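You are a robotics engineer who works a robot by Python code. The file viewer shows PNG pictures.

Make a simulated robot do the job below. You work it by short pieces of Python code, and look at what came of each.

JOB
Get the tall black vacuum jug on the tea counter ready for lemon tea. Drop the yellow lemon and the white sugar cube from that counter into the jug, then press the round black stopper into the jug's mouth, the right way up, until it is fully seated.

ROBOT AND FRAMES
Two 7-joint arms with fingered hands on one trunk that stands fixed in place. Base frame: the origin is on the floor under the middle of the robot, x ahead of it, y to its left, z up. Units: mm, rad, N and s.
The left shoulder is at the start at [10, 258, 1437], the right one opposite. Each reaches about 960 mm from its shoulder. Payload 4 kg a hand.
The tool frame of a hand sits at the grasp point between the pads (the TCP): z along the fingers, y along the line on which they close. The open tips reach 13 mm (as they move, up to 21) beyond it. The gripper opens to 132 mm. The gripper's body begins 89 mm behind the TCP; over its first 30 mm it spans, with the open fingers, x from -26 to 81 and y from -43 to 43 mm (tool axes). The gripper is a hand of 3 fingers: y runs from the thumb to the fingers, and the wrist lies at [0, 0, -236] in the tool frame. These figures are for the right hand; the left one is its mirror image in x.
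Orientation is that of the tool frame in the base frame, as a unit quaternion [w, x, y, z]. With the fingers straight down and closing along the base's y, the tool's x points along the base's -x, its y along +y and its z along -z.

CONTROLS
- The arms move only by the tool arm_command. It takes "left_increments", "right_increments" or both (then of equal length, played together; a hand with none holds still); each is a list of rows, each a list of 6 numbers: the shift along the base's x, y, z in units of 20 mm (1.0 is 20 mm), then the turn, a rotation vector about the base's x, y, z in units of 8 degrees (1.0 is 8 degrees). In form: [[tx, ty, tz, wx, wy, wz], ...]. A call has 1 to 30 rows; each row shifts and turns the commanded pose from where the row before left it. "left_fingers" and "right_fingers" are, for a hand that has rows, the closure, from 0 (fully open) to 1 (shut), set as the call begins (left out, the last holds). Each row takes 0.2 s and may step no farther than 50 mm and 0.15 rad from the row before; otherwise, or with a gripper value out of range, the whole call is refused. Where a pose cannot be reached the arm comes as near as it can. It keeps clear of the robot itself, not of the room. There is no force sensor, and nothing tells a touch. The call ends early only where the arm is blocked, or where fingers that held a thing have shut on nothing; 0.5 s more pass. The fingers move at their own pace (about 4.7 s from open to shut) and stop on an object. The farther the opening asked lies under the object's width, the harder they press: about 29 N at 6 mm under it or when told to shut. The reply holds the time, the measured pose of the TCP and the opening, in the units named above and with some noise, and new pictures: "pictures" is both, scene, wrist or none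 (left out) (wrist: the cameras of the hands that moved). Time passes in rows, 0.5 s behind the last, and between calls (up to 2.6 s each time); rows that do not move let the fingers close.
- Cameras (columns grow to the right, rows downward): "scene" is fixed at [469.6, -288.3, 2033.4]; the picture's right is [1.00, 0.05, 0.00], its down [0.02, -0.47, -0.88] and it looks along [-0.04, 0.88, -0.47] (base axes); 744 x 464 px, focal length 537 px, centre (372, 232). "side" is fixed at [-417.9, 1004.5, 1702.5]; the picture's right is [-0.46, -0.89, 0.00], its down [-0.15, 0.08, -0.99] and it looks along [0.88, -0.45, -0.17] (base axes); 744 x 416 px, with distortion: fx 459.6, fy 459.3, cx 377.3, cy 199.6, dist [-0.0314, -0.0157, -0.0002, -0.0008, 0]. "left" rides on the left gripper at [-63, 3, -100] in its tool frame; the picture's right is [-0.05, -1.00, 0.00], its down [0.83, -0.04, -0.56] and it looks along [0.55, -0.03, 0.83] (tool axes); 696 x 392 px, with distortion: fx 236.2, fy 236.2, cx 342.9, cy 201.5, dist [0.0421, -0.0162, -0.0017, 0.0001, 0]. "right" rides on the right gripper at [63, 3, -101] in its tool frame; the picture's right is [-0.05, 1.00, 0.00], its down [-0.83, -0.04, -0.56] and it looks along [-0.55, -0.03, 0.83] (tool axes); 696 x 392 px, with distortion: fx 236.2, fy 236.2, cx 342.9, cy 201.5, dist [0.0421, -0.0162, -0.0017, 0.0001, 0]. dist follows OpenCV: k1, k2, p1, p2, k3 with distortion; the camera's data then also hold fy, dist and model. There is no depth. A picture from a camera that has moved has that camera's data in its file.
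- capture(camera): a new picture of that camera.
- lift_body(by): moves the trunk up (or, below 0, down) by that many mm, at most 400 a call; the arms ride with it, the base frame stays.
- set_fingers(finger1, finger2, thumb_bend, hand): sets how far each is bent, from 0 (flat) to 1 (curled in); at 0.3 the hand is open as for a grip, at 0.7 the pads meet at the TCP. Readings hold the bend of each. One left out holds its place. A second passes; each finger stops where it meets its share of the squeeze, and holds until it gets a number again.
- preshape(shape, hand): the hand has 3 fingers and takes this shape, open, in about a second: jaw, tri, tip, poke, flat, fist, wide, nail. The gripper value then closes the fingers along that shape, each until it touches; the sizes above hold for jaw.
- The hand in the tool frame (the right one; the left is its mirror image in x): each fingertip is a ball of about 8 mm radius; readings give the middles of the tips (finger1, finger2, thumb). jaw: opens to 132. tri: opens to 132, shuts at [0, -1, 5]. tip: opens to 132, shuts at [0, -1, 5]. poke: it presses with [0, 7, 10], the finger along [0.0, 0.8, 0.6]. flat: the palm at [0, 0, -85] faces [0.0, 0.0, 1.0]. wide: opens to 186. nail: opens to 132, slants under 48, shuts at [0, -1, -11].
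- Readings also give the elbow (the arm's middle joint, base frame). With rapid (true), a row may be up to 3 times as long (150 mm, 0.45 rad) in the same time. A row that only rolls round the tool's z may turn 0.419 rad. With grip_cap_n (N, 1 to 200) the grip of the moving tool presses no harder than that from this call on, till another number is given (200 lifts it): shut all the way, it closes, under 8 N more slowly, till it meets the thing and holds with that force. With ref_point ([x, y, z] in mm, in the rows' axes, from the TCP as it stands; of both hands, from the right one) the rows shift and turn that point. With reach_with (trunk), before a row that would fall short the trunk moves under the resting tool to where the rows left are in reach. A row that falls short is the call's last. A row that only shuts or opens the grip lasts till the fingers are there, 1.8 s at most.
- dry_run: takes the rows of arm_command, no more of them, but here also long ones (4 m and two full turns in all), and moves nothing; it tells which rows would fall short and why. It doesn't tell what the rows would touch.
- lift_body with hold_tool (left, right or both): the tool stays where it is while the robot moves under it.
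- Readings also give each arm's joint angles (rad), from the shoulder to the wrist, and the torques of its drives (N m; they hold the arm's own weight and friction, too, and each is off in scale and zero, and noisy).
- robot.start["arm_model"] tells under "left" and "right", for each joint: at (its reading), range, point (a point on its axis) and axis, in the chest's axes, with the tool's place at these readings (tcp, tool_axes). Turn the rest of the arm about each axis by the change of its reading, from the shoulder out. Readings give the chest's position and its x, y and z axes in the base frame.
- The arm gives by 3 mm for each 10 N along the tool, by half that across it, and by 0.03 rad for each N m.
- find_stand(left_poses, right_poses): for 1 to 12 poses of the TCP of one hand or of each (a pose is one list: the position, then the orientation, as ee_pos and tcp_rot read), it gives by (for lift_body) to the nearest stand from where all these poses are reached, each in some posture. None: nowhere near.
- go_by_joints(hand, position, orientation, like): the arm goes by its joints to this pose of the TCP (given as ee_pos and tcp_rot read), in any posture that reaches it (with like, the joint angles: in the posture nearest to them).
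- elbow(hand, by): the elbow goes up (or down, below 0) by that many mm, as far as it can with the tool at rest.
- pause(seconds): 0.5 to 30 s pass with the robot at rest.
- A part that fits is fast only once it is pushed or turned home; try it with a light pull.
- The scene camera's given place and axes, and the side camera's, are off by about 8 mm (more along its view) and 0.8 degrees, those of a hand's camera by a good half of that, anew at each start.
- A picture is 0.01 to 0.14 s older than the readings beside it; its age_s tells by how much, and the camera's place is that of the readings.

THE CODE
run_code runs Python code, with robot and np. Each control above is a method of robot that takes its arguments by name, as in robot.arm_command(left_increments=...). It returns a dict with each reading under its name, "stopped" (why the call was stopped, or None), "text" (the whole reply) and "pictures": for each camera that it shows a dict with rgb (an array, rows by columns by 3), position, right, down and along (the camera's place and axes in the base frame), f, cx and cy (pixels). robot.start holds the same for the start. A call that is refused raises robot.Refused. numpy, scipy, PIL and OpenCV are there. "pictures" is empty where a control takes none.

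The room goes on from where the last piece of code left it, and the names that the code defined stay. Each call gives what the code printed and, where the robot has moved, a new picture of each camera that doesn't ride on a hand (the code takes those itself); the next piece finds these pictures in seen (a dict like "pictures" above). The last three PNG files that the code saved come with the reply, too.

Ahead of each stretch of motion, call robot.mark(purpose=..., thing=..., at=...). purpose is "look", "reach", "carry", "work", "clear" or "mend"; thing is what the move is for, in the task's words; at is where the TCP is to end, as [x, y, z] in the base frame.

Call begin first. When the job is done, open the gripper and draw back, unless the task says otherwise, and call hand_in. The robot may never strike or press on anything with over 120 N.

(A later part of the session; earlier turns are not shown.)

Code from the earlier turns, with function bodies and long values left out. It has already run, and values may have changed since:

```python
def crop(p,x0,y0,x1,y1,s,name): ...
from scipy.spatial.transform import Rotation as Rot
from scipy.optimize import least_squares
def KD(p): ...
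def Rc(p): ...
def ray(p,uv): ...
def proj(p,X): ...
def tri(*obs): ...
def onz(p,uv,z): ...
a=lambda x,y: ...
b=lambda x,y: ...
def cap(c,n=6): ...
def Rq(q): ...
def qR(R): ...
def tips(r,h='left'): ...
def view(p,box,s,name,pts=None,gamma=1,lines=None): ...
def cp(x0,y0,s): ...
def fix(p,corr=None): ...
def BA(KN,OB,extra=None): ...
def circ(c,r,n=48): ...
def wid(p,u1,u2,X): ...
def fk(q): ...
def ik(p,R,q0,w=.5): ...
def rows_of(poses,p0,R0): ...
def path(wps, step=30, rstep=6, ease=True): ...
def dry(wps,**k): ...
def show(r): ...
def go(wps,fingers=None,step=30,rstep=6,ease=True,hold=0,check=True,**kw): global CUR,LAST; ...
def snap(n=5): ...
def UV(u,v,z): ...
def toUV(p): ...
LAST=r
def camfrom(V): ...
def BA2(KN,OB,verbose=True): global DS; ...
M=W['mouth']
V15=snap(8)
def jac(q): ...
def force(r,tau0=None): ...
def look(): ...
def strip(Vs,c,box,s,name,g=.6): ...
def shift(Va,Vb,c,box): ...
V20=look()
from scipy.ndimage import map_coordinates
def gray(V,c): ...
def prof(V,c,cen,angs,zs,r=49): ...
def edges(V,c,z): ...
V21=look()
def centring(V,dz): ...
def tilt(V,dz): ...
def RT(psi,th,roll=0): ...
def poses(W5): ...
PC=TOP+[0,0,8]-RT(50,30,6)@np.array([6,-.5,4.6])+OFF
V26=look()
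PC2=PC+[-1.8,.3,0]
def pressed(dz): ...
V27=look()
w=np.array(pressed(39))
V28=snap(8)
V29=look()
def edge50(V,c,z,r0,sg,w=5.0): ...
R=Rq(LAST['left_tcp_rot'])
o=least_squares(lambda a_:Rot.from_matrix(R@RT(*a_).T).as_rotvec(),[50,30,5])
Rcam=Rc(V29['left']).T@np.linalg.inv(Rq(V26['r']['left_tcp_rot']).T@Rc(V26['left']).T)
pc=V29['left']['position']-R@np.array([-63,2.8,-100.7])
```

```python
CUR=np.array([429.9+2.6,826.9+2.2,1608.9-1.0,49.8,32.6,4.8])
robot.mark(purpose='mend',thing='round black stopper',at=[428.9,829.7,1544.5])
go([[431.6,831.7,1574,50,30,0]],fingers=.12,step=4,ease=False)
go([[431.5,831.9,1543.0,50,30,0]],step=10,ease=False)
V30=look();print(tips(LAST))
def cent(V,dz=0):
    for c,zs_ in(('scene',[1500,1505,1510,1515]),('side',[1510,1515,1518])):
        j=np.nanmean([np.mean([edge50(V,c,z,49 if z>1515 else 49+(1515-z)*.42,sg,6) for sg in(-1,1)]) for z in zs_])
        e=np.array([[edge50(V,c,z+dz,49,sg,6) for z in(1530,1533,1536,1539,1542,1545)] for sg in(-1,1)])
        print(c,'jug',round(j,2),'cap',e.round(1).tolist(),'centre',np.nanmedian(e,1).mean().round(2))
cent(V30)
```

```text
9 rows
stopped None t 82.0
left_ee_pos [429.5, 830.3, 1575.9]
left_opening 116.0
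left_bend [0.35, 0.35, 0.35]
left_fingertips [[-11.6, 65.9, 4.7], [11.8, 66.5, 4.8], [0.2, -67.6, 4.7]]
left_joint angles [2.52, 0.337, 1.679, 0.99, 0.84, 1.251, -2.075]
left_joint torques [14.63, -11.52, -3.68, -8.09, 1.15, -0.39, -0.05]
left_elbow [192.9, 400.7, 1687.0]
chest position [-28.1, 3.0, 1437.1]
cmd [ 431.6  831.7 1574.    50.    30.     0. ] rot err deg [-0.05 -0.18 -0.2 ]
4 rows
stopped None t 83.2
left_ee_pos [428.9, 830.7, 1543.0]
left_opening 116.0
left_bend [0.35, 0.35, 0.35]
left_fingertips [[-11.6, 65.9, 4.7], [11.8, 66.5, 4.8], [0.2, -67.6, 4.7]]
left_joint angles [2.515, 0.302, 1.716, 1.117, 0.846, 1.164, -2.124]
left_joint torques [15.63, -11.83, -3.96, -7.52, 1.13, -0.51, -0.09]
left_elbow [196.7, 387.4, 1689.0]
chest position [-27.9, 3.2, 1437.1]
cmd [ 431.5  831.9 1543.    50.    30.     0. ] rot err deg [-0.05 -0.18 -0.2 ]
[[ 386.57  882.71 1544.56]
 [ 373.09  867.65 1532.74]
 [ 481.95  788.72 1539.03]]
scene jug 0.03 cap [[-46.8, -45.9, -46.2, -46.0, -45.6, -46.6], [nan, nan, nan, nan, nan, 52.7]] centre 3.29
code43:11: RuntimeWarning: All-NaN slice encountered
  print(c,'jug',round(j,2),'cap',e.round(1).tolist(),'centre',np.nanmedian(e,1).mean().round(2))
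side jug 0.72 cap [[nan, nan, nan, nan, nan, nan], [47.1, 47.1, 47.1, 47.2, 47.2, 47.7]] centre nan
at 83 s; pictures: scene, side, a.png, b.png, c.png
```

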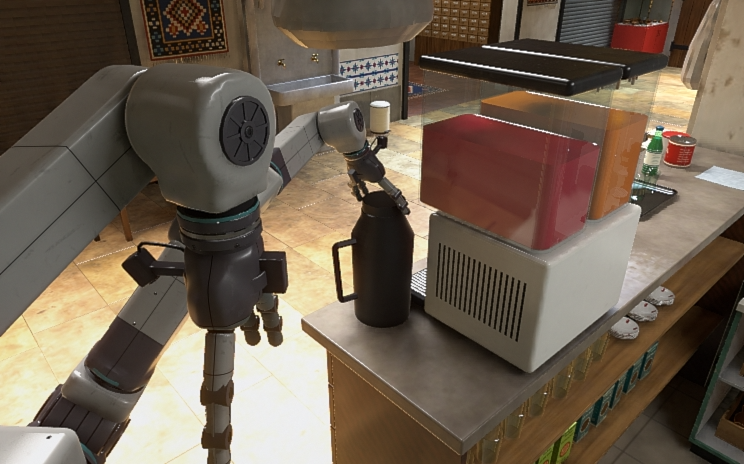

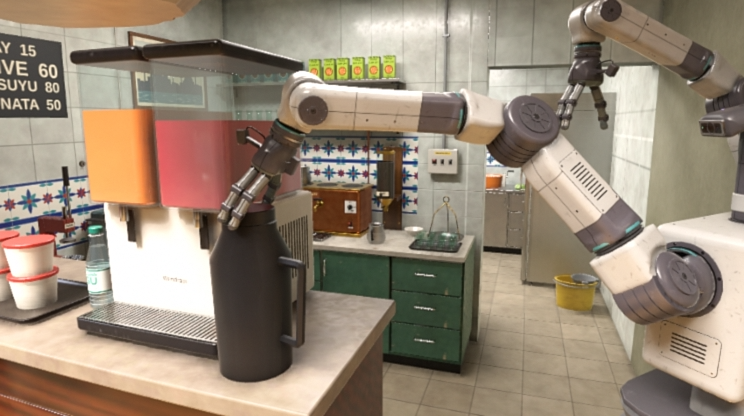

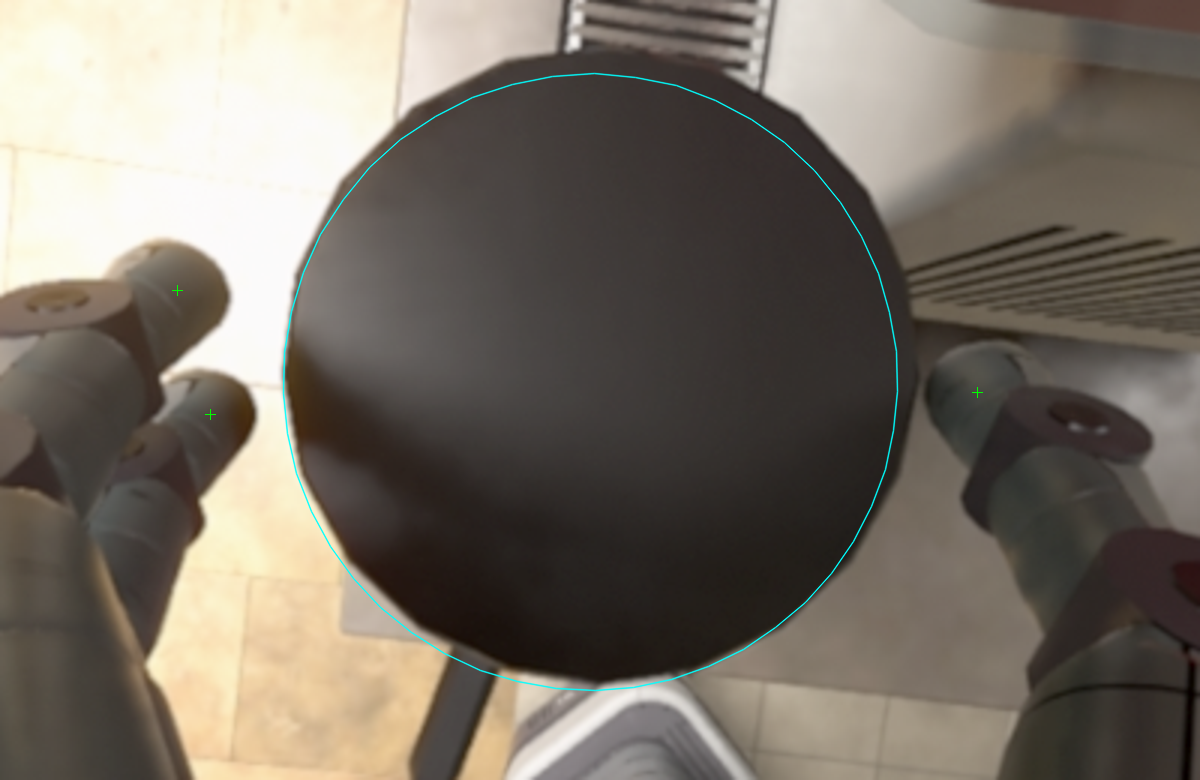

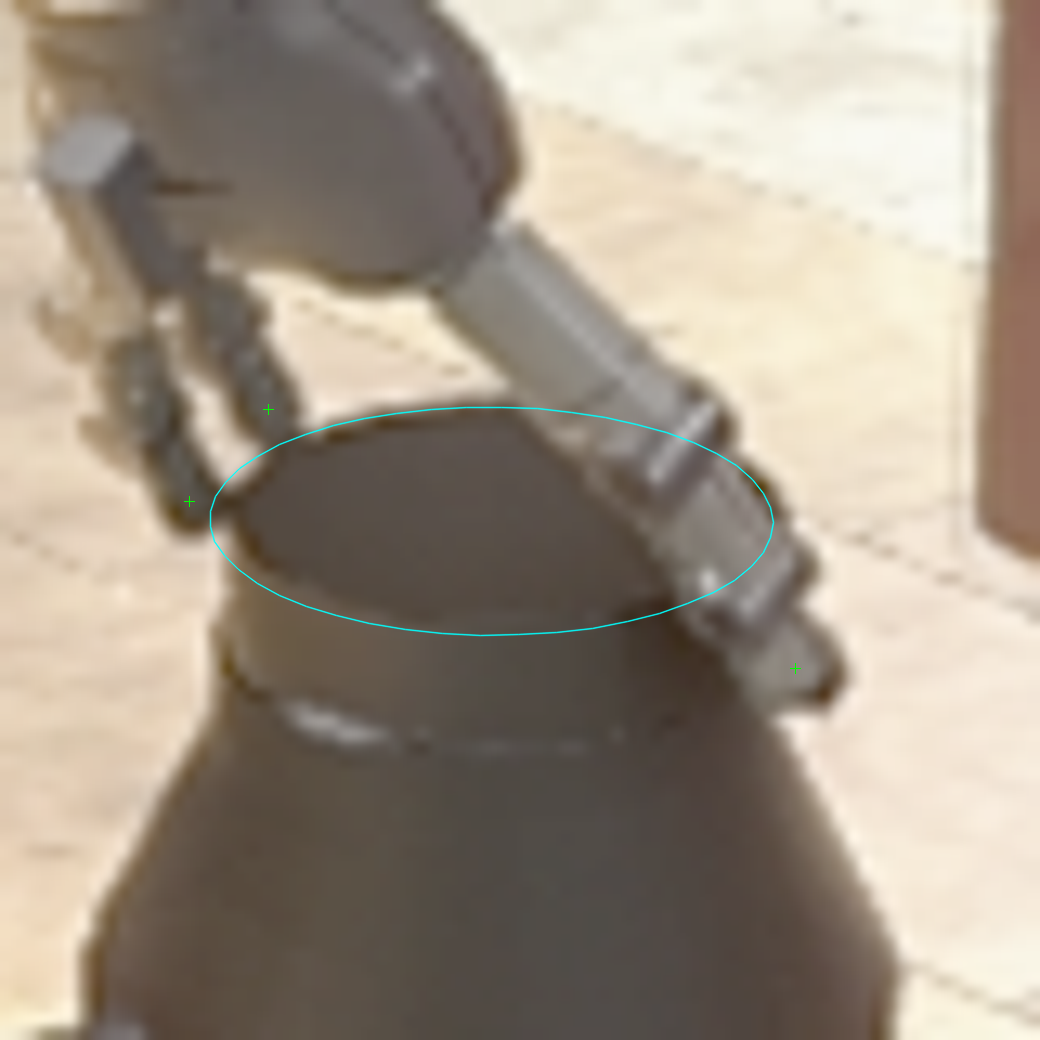

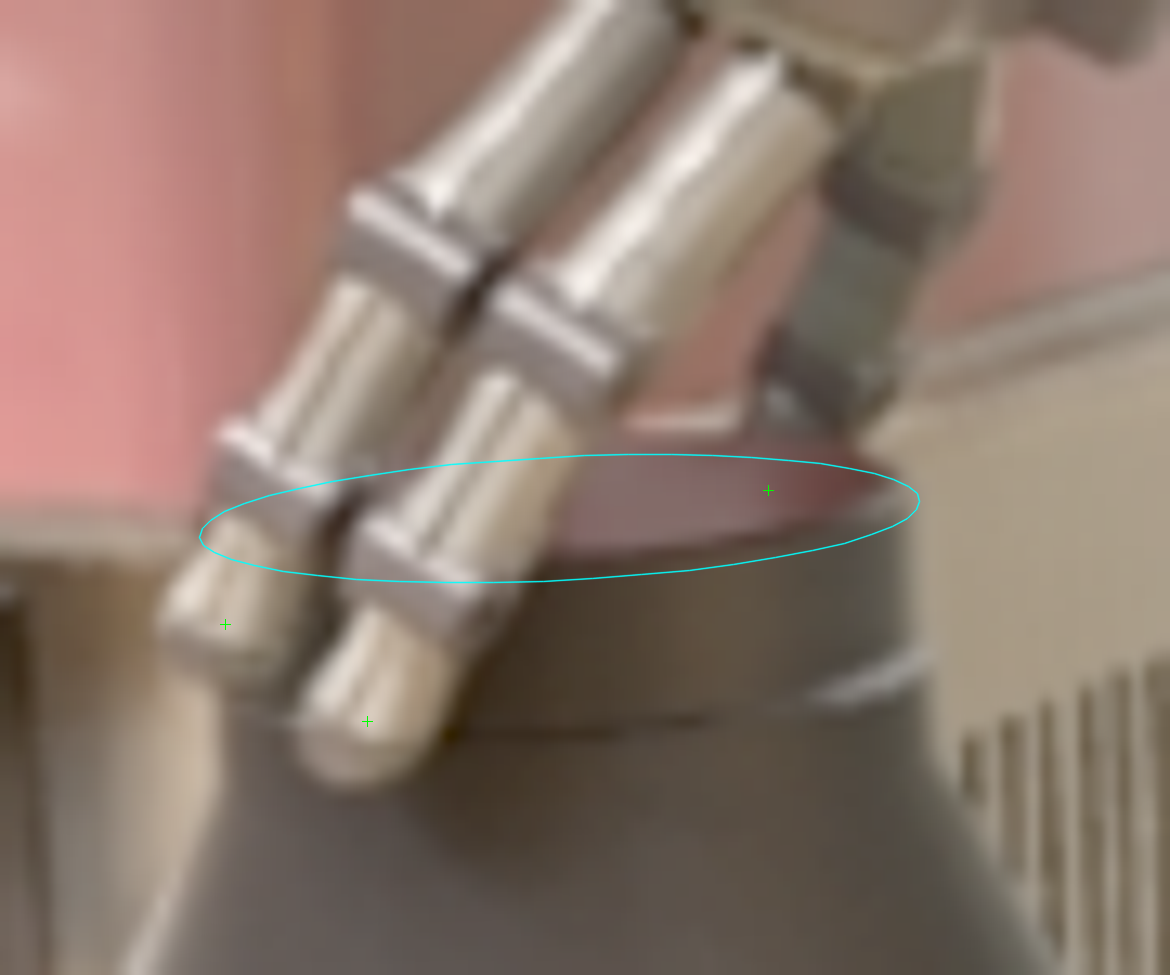

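```python
robot.mark(purpose='work',thing='round black stopper',at=[428.9,830.2,1546.])
go([],fingers=.5,hold=1,grip_cap_n=29)
print('F',force(LAST))
V31=snap(8);cent(V31);tilt(V31,0)
go([[*(CUR[:3]+[0,0,2.2]),50,30,0]],step=2,ease=False)
print('F',force(LAST))
V32=look();cent(V32,1);tilt(V32,1)
```

```text
1 rows
stopped None t 84.7
left_ee_pos [428.6, 830.3, 1542.8]
left_opening 89.0
left_bend [0.44, 0.44, 0.44]
left_fingertips [[-12.4, 50.4, 5.0], [11.9, 51.3, 5.0], [-0.2, -57.1, 4.7]]
left_joint angles [2.515, 0.302, 1.716, 1.119, 0.846, 1.164, -2.124]
left_joint torques [15.17, -11.61, -4.08, -8.03, 1.16, -0.46, 0.0]
left_elbow [197.9, 387.7, 1688.3]
chest position [-27.9, 3.0, 1437.1]
cmd [ 431.5  831.9 1543.    50.    30.     0. ] rot err deg [-0.07  0.06 -0.05]
F [-0.22  0.21 -0.5 ]
scene jug 0.79 cap [[-46.7, -46.4, -46.4, -46.3, -47.6, -49.3], [50.7, 50.6, 51.4, 51.5, 51.3, 51.3]] centre 2.37
side jug 0.69 cap [[nan, nan, nan, nan, nan, nan], [47.2, 47.2, 47.3, 47.3, 47.3, 47.6]] centre nan
170 1550.9; 185 1551.3; 200 1551.8; 215 1551.3; 230 1555.9; 
2 rows
stopped None t 85.3
left_ee_pos [429.2, 830.3, 1544.1]
left_opening 88.6
left_bend [0.44, 0.44, 0.44]
left_fingertips [[-11.7, 51.9, 4.9], [11.9, 51.3, 5.0], [-0.2, -57.1, 4.7]]
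left_joint angles [2.515, 0.302, 1.714, 1.112, 0.846, 1.169, -2.121]
left_joint torques [15.1, -11.48, -4.15, -8.38, 1.32, -0.52, -0.02]
left_elbow [197.6, 389.3, 1689.5]
chest position [-27.9, 3.3, 1437.1]
cmd [ 431.5  831.9 1545.2   50.    30.     0. ] rot err deg [-0.07  0.06 -0.05]
F [ 0.11  0.4  -0.17]
scene jug 0.72 cap [[-46.4, -46.2, -46.1, -45.9, -47.6, -48.8], [51.1, 51.0, 51.5, 51.6, 51.6, 51.3]] centre 2.57
side jug 0.67 cap [[nan, nan, nan, nan, nan, nan], [47.3, 47.4, 47.4, 47.4, 47.4, 47.6]] centre nan
170 1552.0; 185 1552.5; 200 1552.7; 215 1552.1; 230 1550.9;
at 85 s; pictures: scene, side, a.png, b.png, c.png
```

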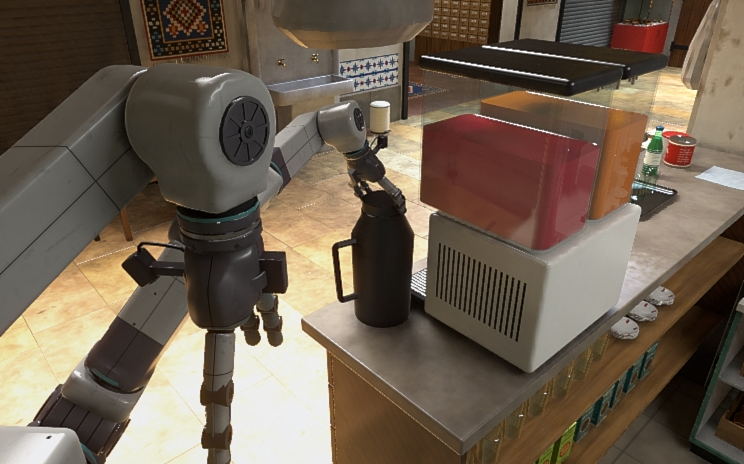

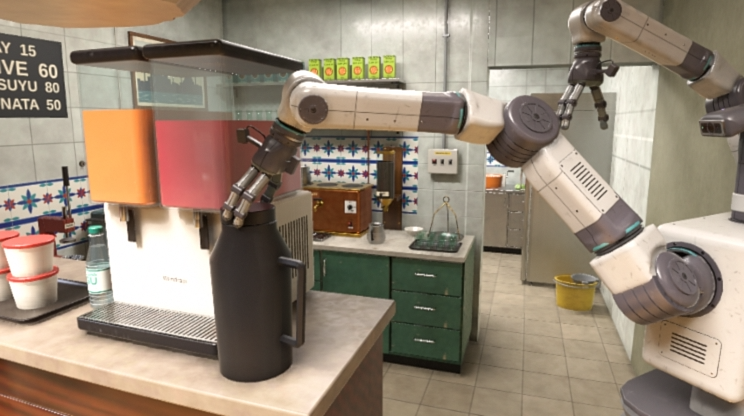

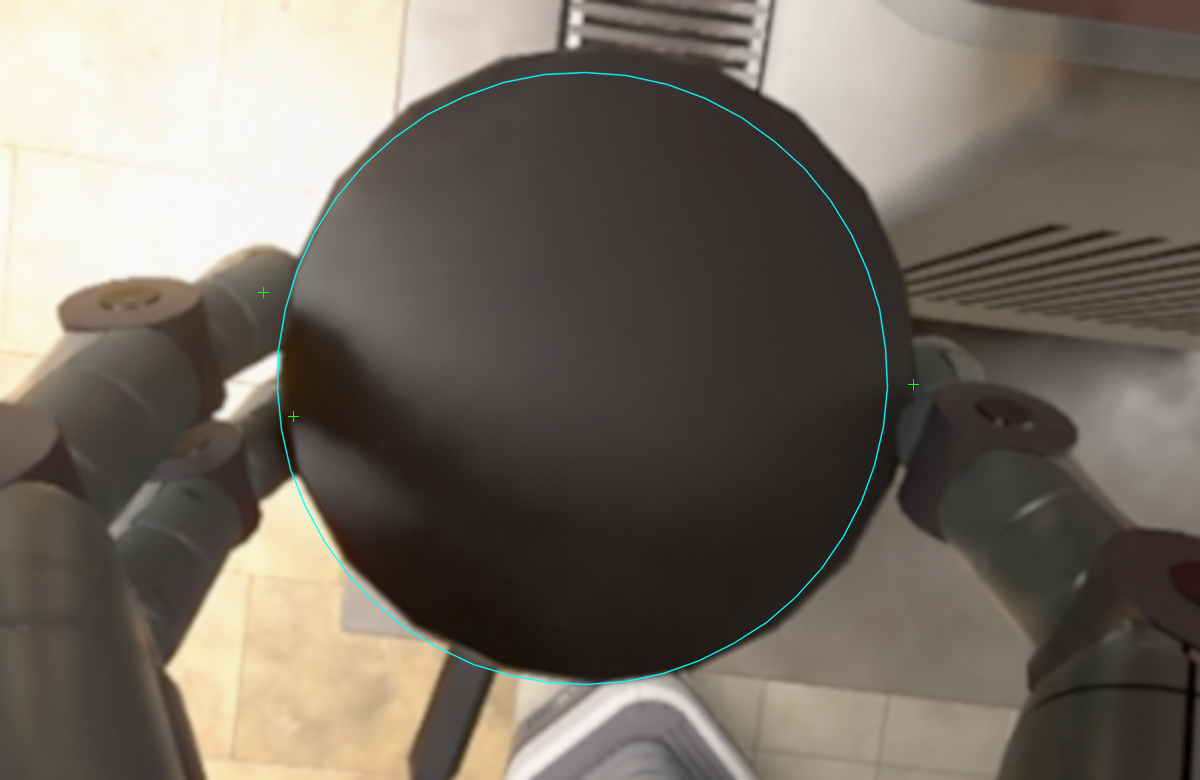

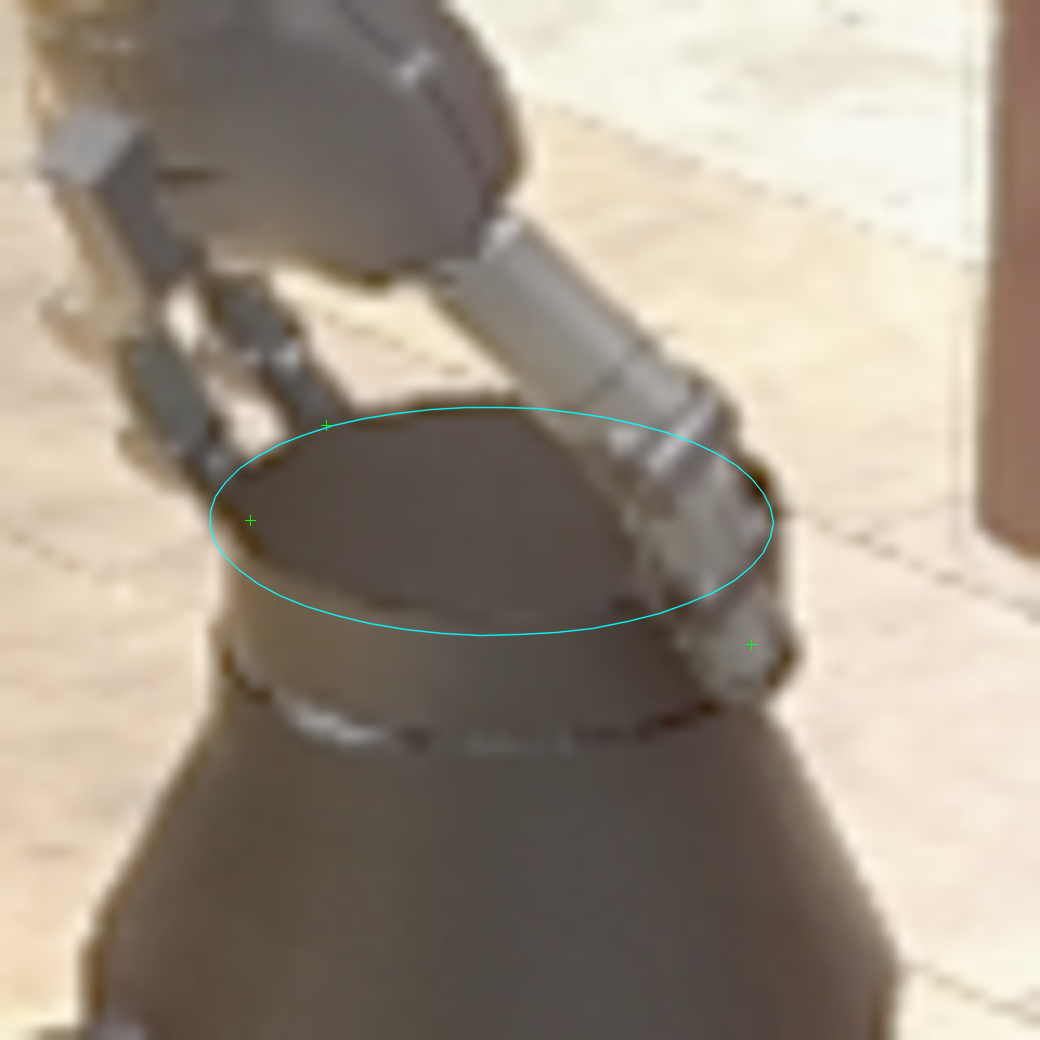

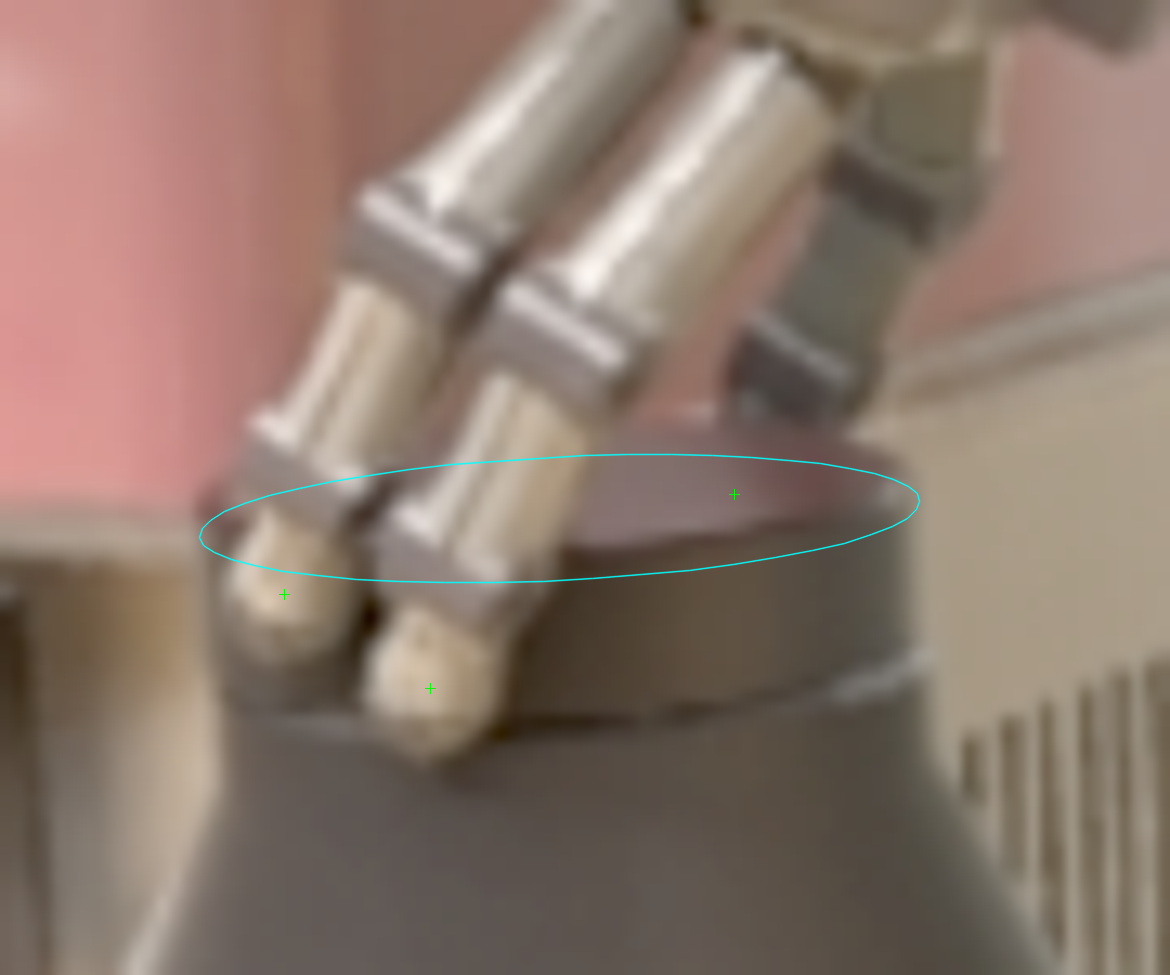

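```python
robot.mark(purpose='work',thing='round black stopper',at=[426.8,830.0,1542.5])
c0=CUR[:3].copy()
go([[*(c0+[-1.6,-.2,40]),50,30,0],[*(c0+[-2.2,-.3,2]),50,30,0]],step=9,hold=1)
print('F',force(LAST))
V33=look();cent(V33,4.5);tilt(V33,4.5)
```

```text
12 rows
stopped None t 88.1
left_ee_pos [427.4, 829.1, 1546.4]
left_opening 88.6
left_bend [0.44, 0.44, 0.44]
left_fingertips [[-11.7, 51.9, 4.9], [11.9, 51.3, 5.0], [-0.2, -57.1, 4.7]]
left_joint angles [2.517, 0.3, 1.709, 1.114, 0.848, 1.173, -2.124]
left_joint torques [15.9, -11.74, -4.25, -8.58, 1.22, -0.46, -0.01]
left_elbow [199.5, 385.8, 1690.2]
chest position [-27.9, 3.2, 1437.1]
cmd [ 429.3  831.6 1547.2   50.    30.     0. ] rot err deg [-0.09 -0.08 -0.19]
F [-0.54 -0.17  0.45]
scene jug 0.44 cap [[-47.7, -47.6, -47.5, -48.1, -49.0, -50.8], [49.4, 49.6, 49.8, 49.8, 49.9, 50.2]] centre 0.95
side jug 0.66 cap [[nan, nan, nan, nan, nan, -49.5], [47.6, 47.7, 47.7, 47.7, 48.0, 47.2]] centre -0.9
170 1554.3; 185 1554.7; 200 1555.0; 215 1552.8; 230 1553.1;
at 88 s; pictures: scene, side, a.png, b.png, c.png
```

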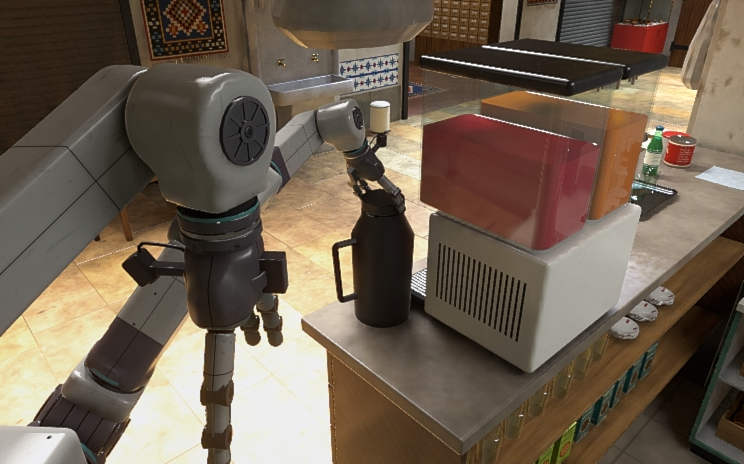

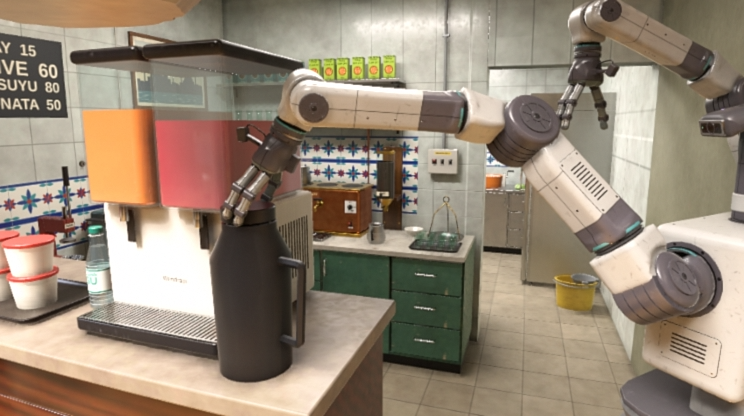

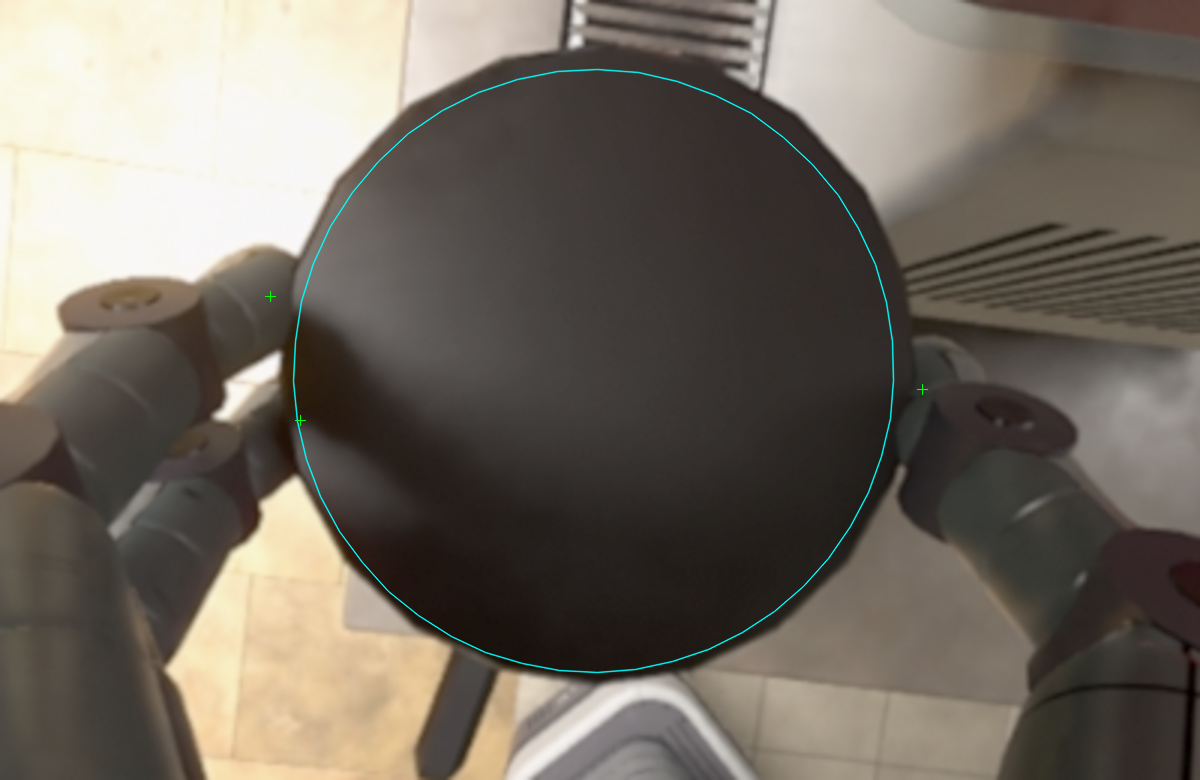

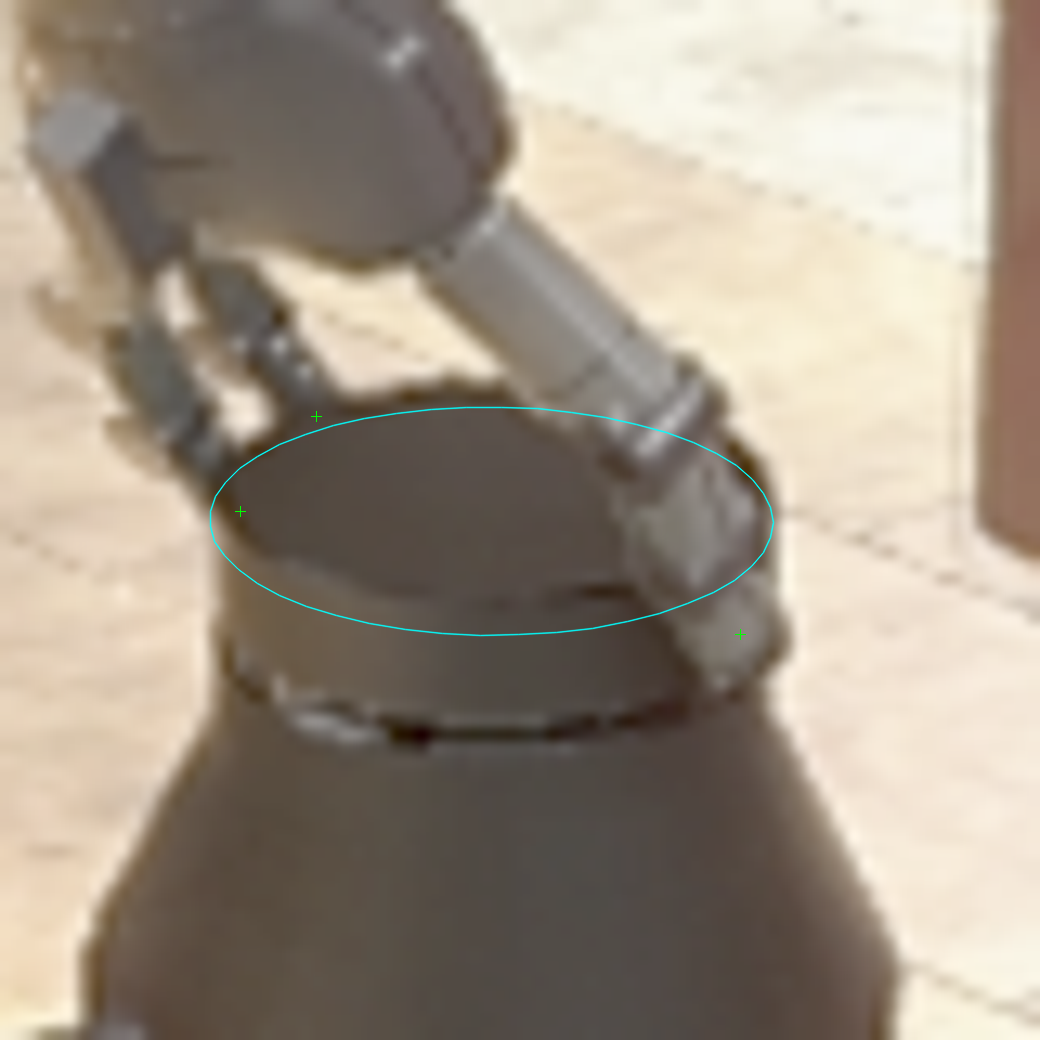

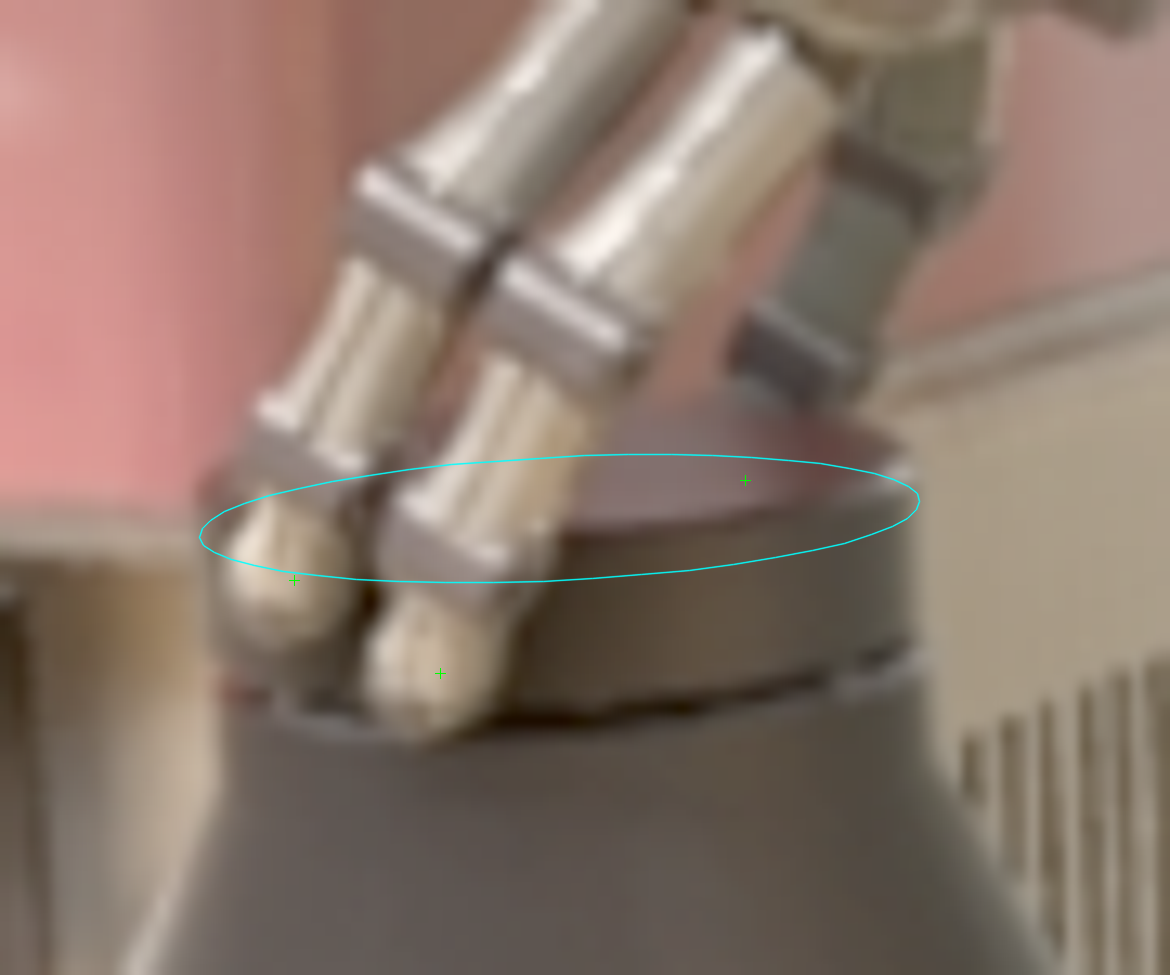

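```python
NEU=np.array([428.85,831.1,1543.3])
def pressed(dz): return [*(NEU+[.12*dz,.21*dz,-dz]),50,30-.05*dz,0]
TAU0=np.mean([V['r']['left_joint torques'] for V in (V32,V33,V21,V20)],0)
go([pressed(0),pressed(9),pressed(18)],step=2.5,ease=False,hold=3)
print('F',force(LAST))
V34=look();cent(V34,0);tilt(V34,0)
print(shift(V29,V34,'side',(214,360,296,386)),shift(V29,V34,'scene',(328,236,358,306)))
```

```text
12 rows
stopped None t 90.5
left_ee_pos [426.3, 829.1, 1541.7]
left_opening 86.9
left_bend [0.44, 0.44, 0.43]
left_fingertips [[-11.7, 51.9, 4.9], [11.5, 51.4, 5.4], [-0.2, -56.6, 4.5]]
left_joint angles [2.505, 0.309, 1.716, 1.115, 0.855, 1.155, -2.129]
left_joint torques [4.72, -2.02, 1.34, 1.91, -1.47, 2.08, 0.03]
left_elbow [198.8, 392.2, 1687.1]
chest position [-31.3, -0.4, 1436.8]
cmd [ 431.01  834.88 1525.3    50.     29.1     0.  ] rot err deg [ 1.02 -0.46 -0.19]
F [  0.88  -0.79 -24.79]
scene jug 0.79 cap [[-48.5, -48.4, -48.1, -47.9, -49.7, -51.9], [48.1, 48.0, 48.1, 48.4, 48.9, 48.8]] centre -0.09
side jug 0.62 cap [[nan, nan, nan, nan, nan, -47.2], [48.6, 48.6, 48.6, 48.7, 48.8, 48.8]] centre 0.74
170 1550.3; 185 1550.8; 200 1550.8; 215 1550.2; 230 1555.9; 
[ 0.05 -0.05] [0.02 0.04]
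at 91 s; pictures: scene, side, a.png, b.png, c.png
```

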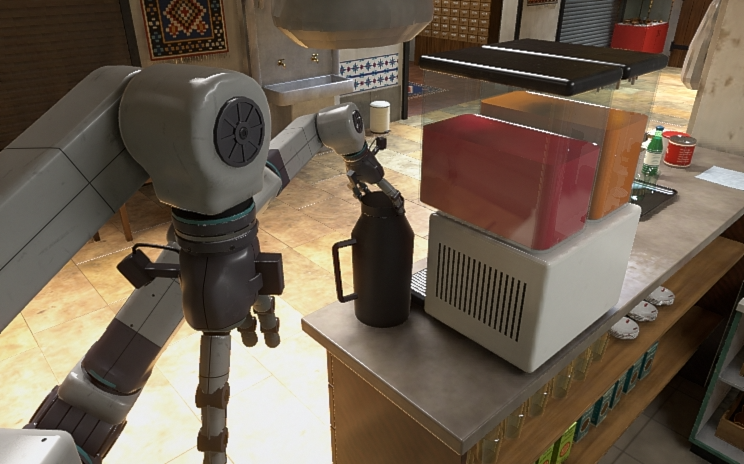

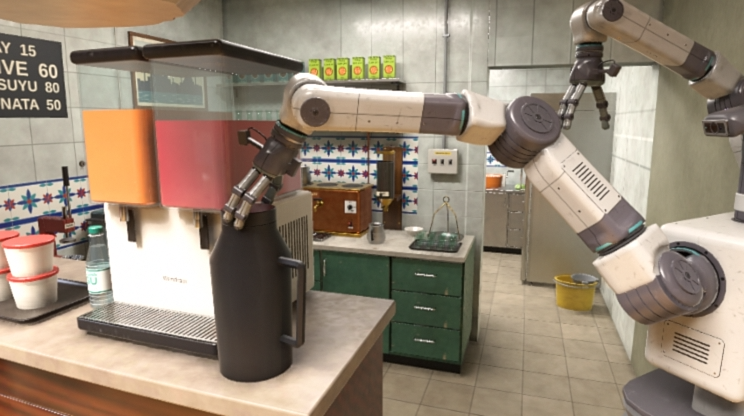

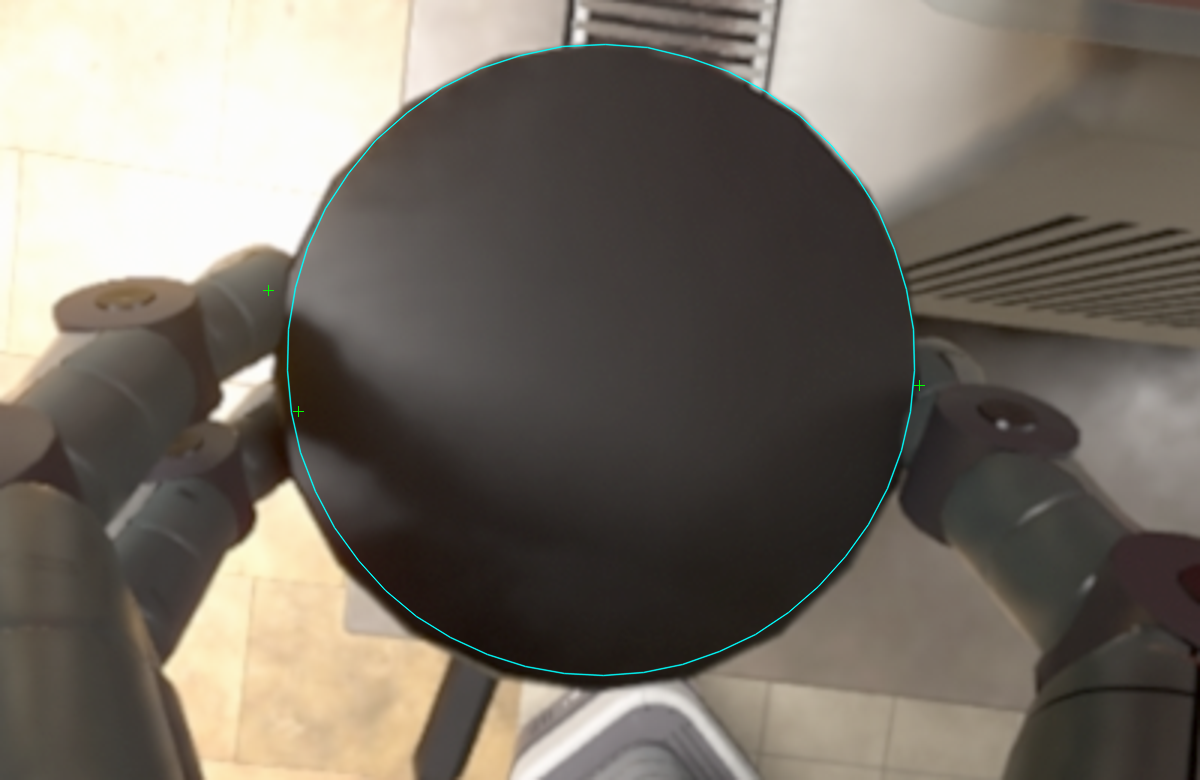

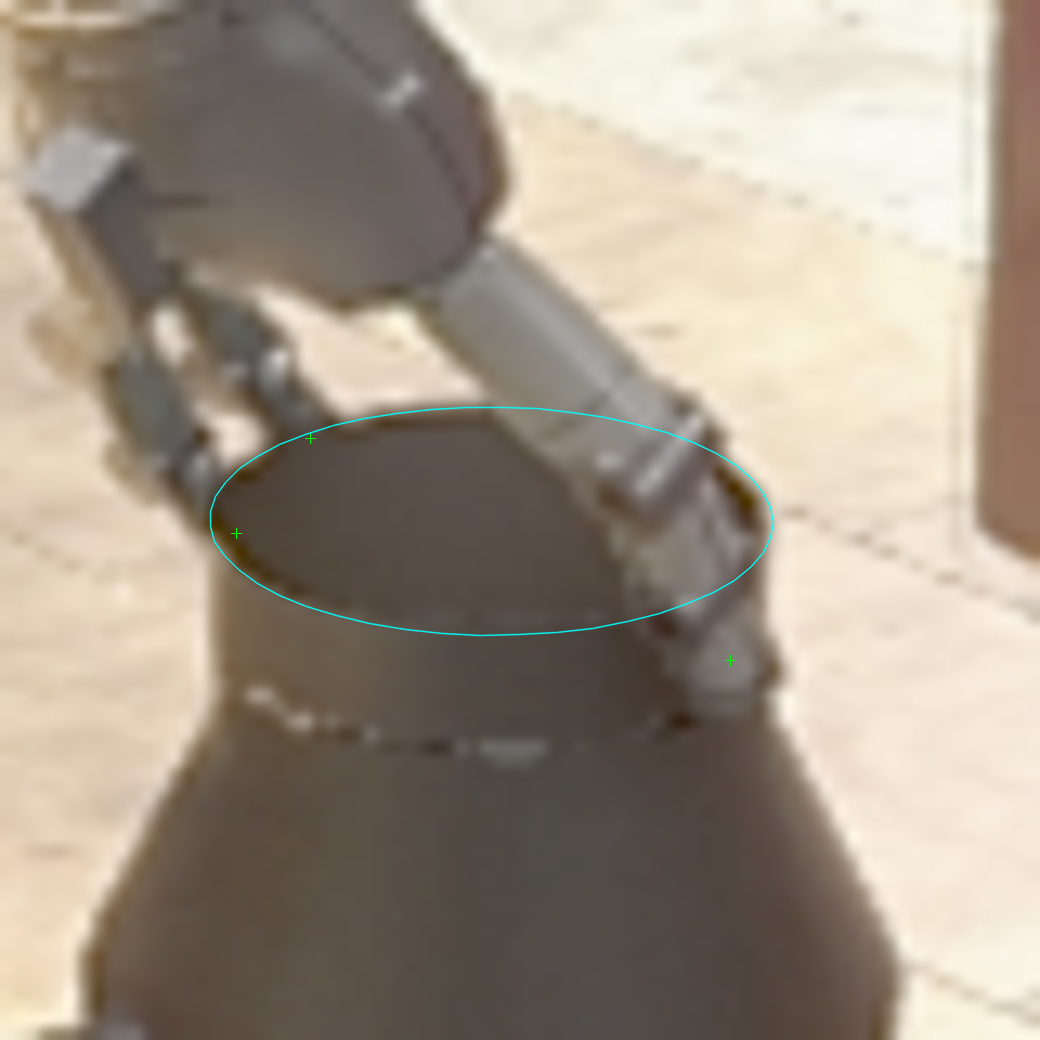

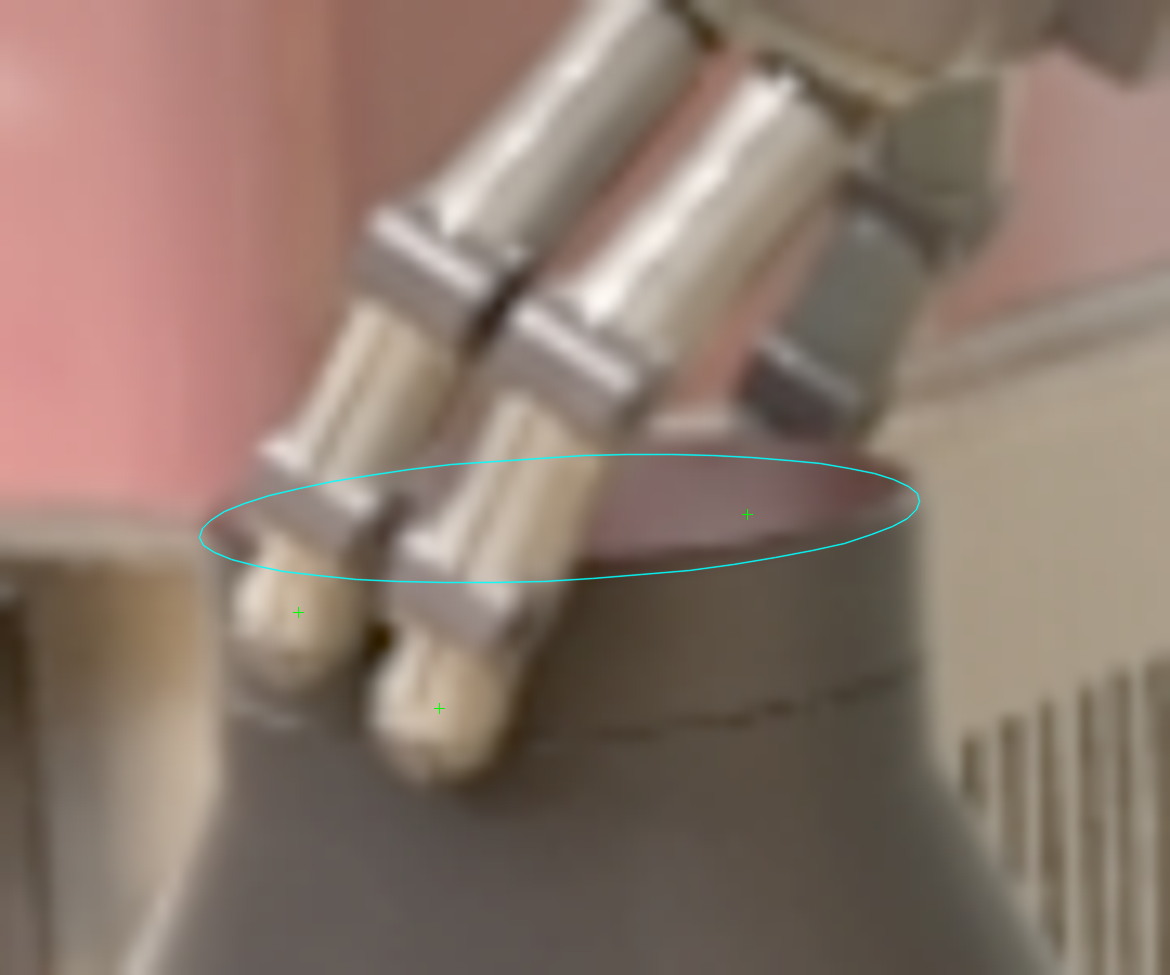

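```python
go([pressed(22.5)],step=2.5,ease=False,hold=2)
print('F',force(LAST))
V35=snap(6);cent(V35,0);tilt(V35,0)
go([pressed(10),pressed(0),[*(NEU+[0,0,1.8]),50,30,0]],step=3.5,ease=False,hold=2)
print('F',force(LAST))
V36=look();cent(V36,1);tilt(V36,1)
print(shift(V29,V36,'side',(214,360,296,386)),shift(V29,V36,'scene',(328,236,358,306)))
```

```text
4 rows
stopped None t 91.4
left_ee_pos [426.6, 828.8, 1541.3]
left_opening 86.8
left_bend [0.43, 0.44, 0.43]
left_fingertips [[-11.7, 51.9, 4.9], [12.2, 51.7, 5.5], [-0.2, -56.6, 4.5]]
left_joint angles [2.501, 0.309, 1.719, 1.119, 0.859, 1.148, -2.131]
left_joint torques [1.35, 0.67, 3.12, 4.59, -2.32, 3.19, -0.01]
left_elbow [199.1, 392.1, 1687.5]
chest position [-31.4, -1.2, 1436.9]
cmd [ 431.55  835.83 1520.8    50.     28.88    0.  ] rot err deg [ 1.35 -0.93 -0.18]
F [  0.64  -2.54 -31.93]
scene jug 0.76 cap [[-48.6, -48.5, -48.3, -48.3, -50.0, -52.1], [48.1, 48.1, 48.3, 48.8, 49.0, 48.7]] centre -0.01
side jug 0.76 cap [[nan, nan, nan, nan, nan, -47.6], [48.6, 48.6, 48.7, 48.7, 48.8, 49.0]] centre 0.55
170 1550.0; 185 1550.8; 200 1550.8; 215 1550.3; 230 1555.9; 
10 rows
stopped None t 93.6
left_ee_pos [426.5, 830.0, 1545.1]
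left_opening 86.7
left_bend [0.44, 0.44, 0.43]
left_fingertips [[-11.7, 51.9, 4.9], [12.3, 51.2, 4.9], [-0.2, -56.6, 4.5]]
left_joint angles [2.52, 0.293, 1.709, 1.129, 0.852, 1.164, -2.131]
left_joint torques [15.72, -11.85, -3.96, -8.36, 1.28, -0.6, -0.06]
left_elbow [199.5, 386.4, 1688.3]
chest position [-28.3, 3.8, 1436.2]
cmd [ 428.85  831.1  1545.1    50.     30.      0.  ] rot err deg [-0.06 -0.22 -0.06]
F [ 0.21  0.28 -0.17]
scene jug 0.51 cap [[-49.1, -49.0, -49.0, -48.8, -49.9, -51.3], [48.2, 47.8, 47.6, 47.6, 47.6, 47.6]] centre -0.71
side jug 0.58 cap [[-46.9, nan, nan, nan, nan, -47.7], [48.3, 48.4, 48.4, 48.4, 48.5, 48.6]] centre 0.55
170 1552.2; 185 1552.7; 200 1552.9; 215 1552.6; 230 1551.0; 
[ 0.03 -0.05] [ 0.05 -0.02]
at 94 s; pictures: scene, side, a.png, b.png, c.png
```

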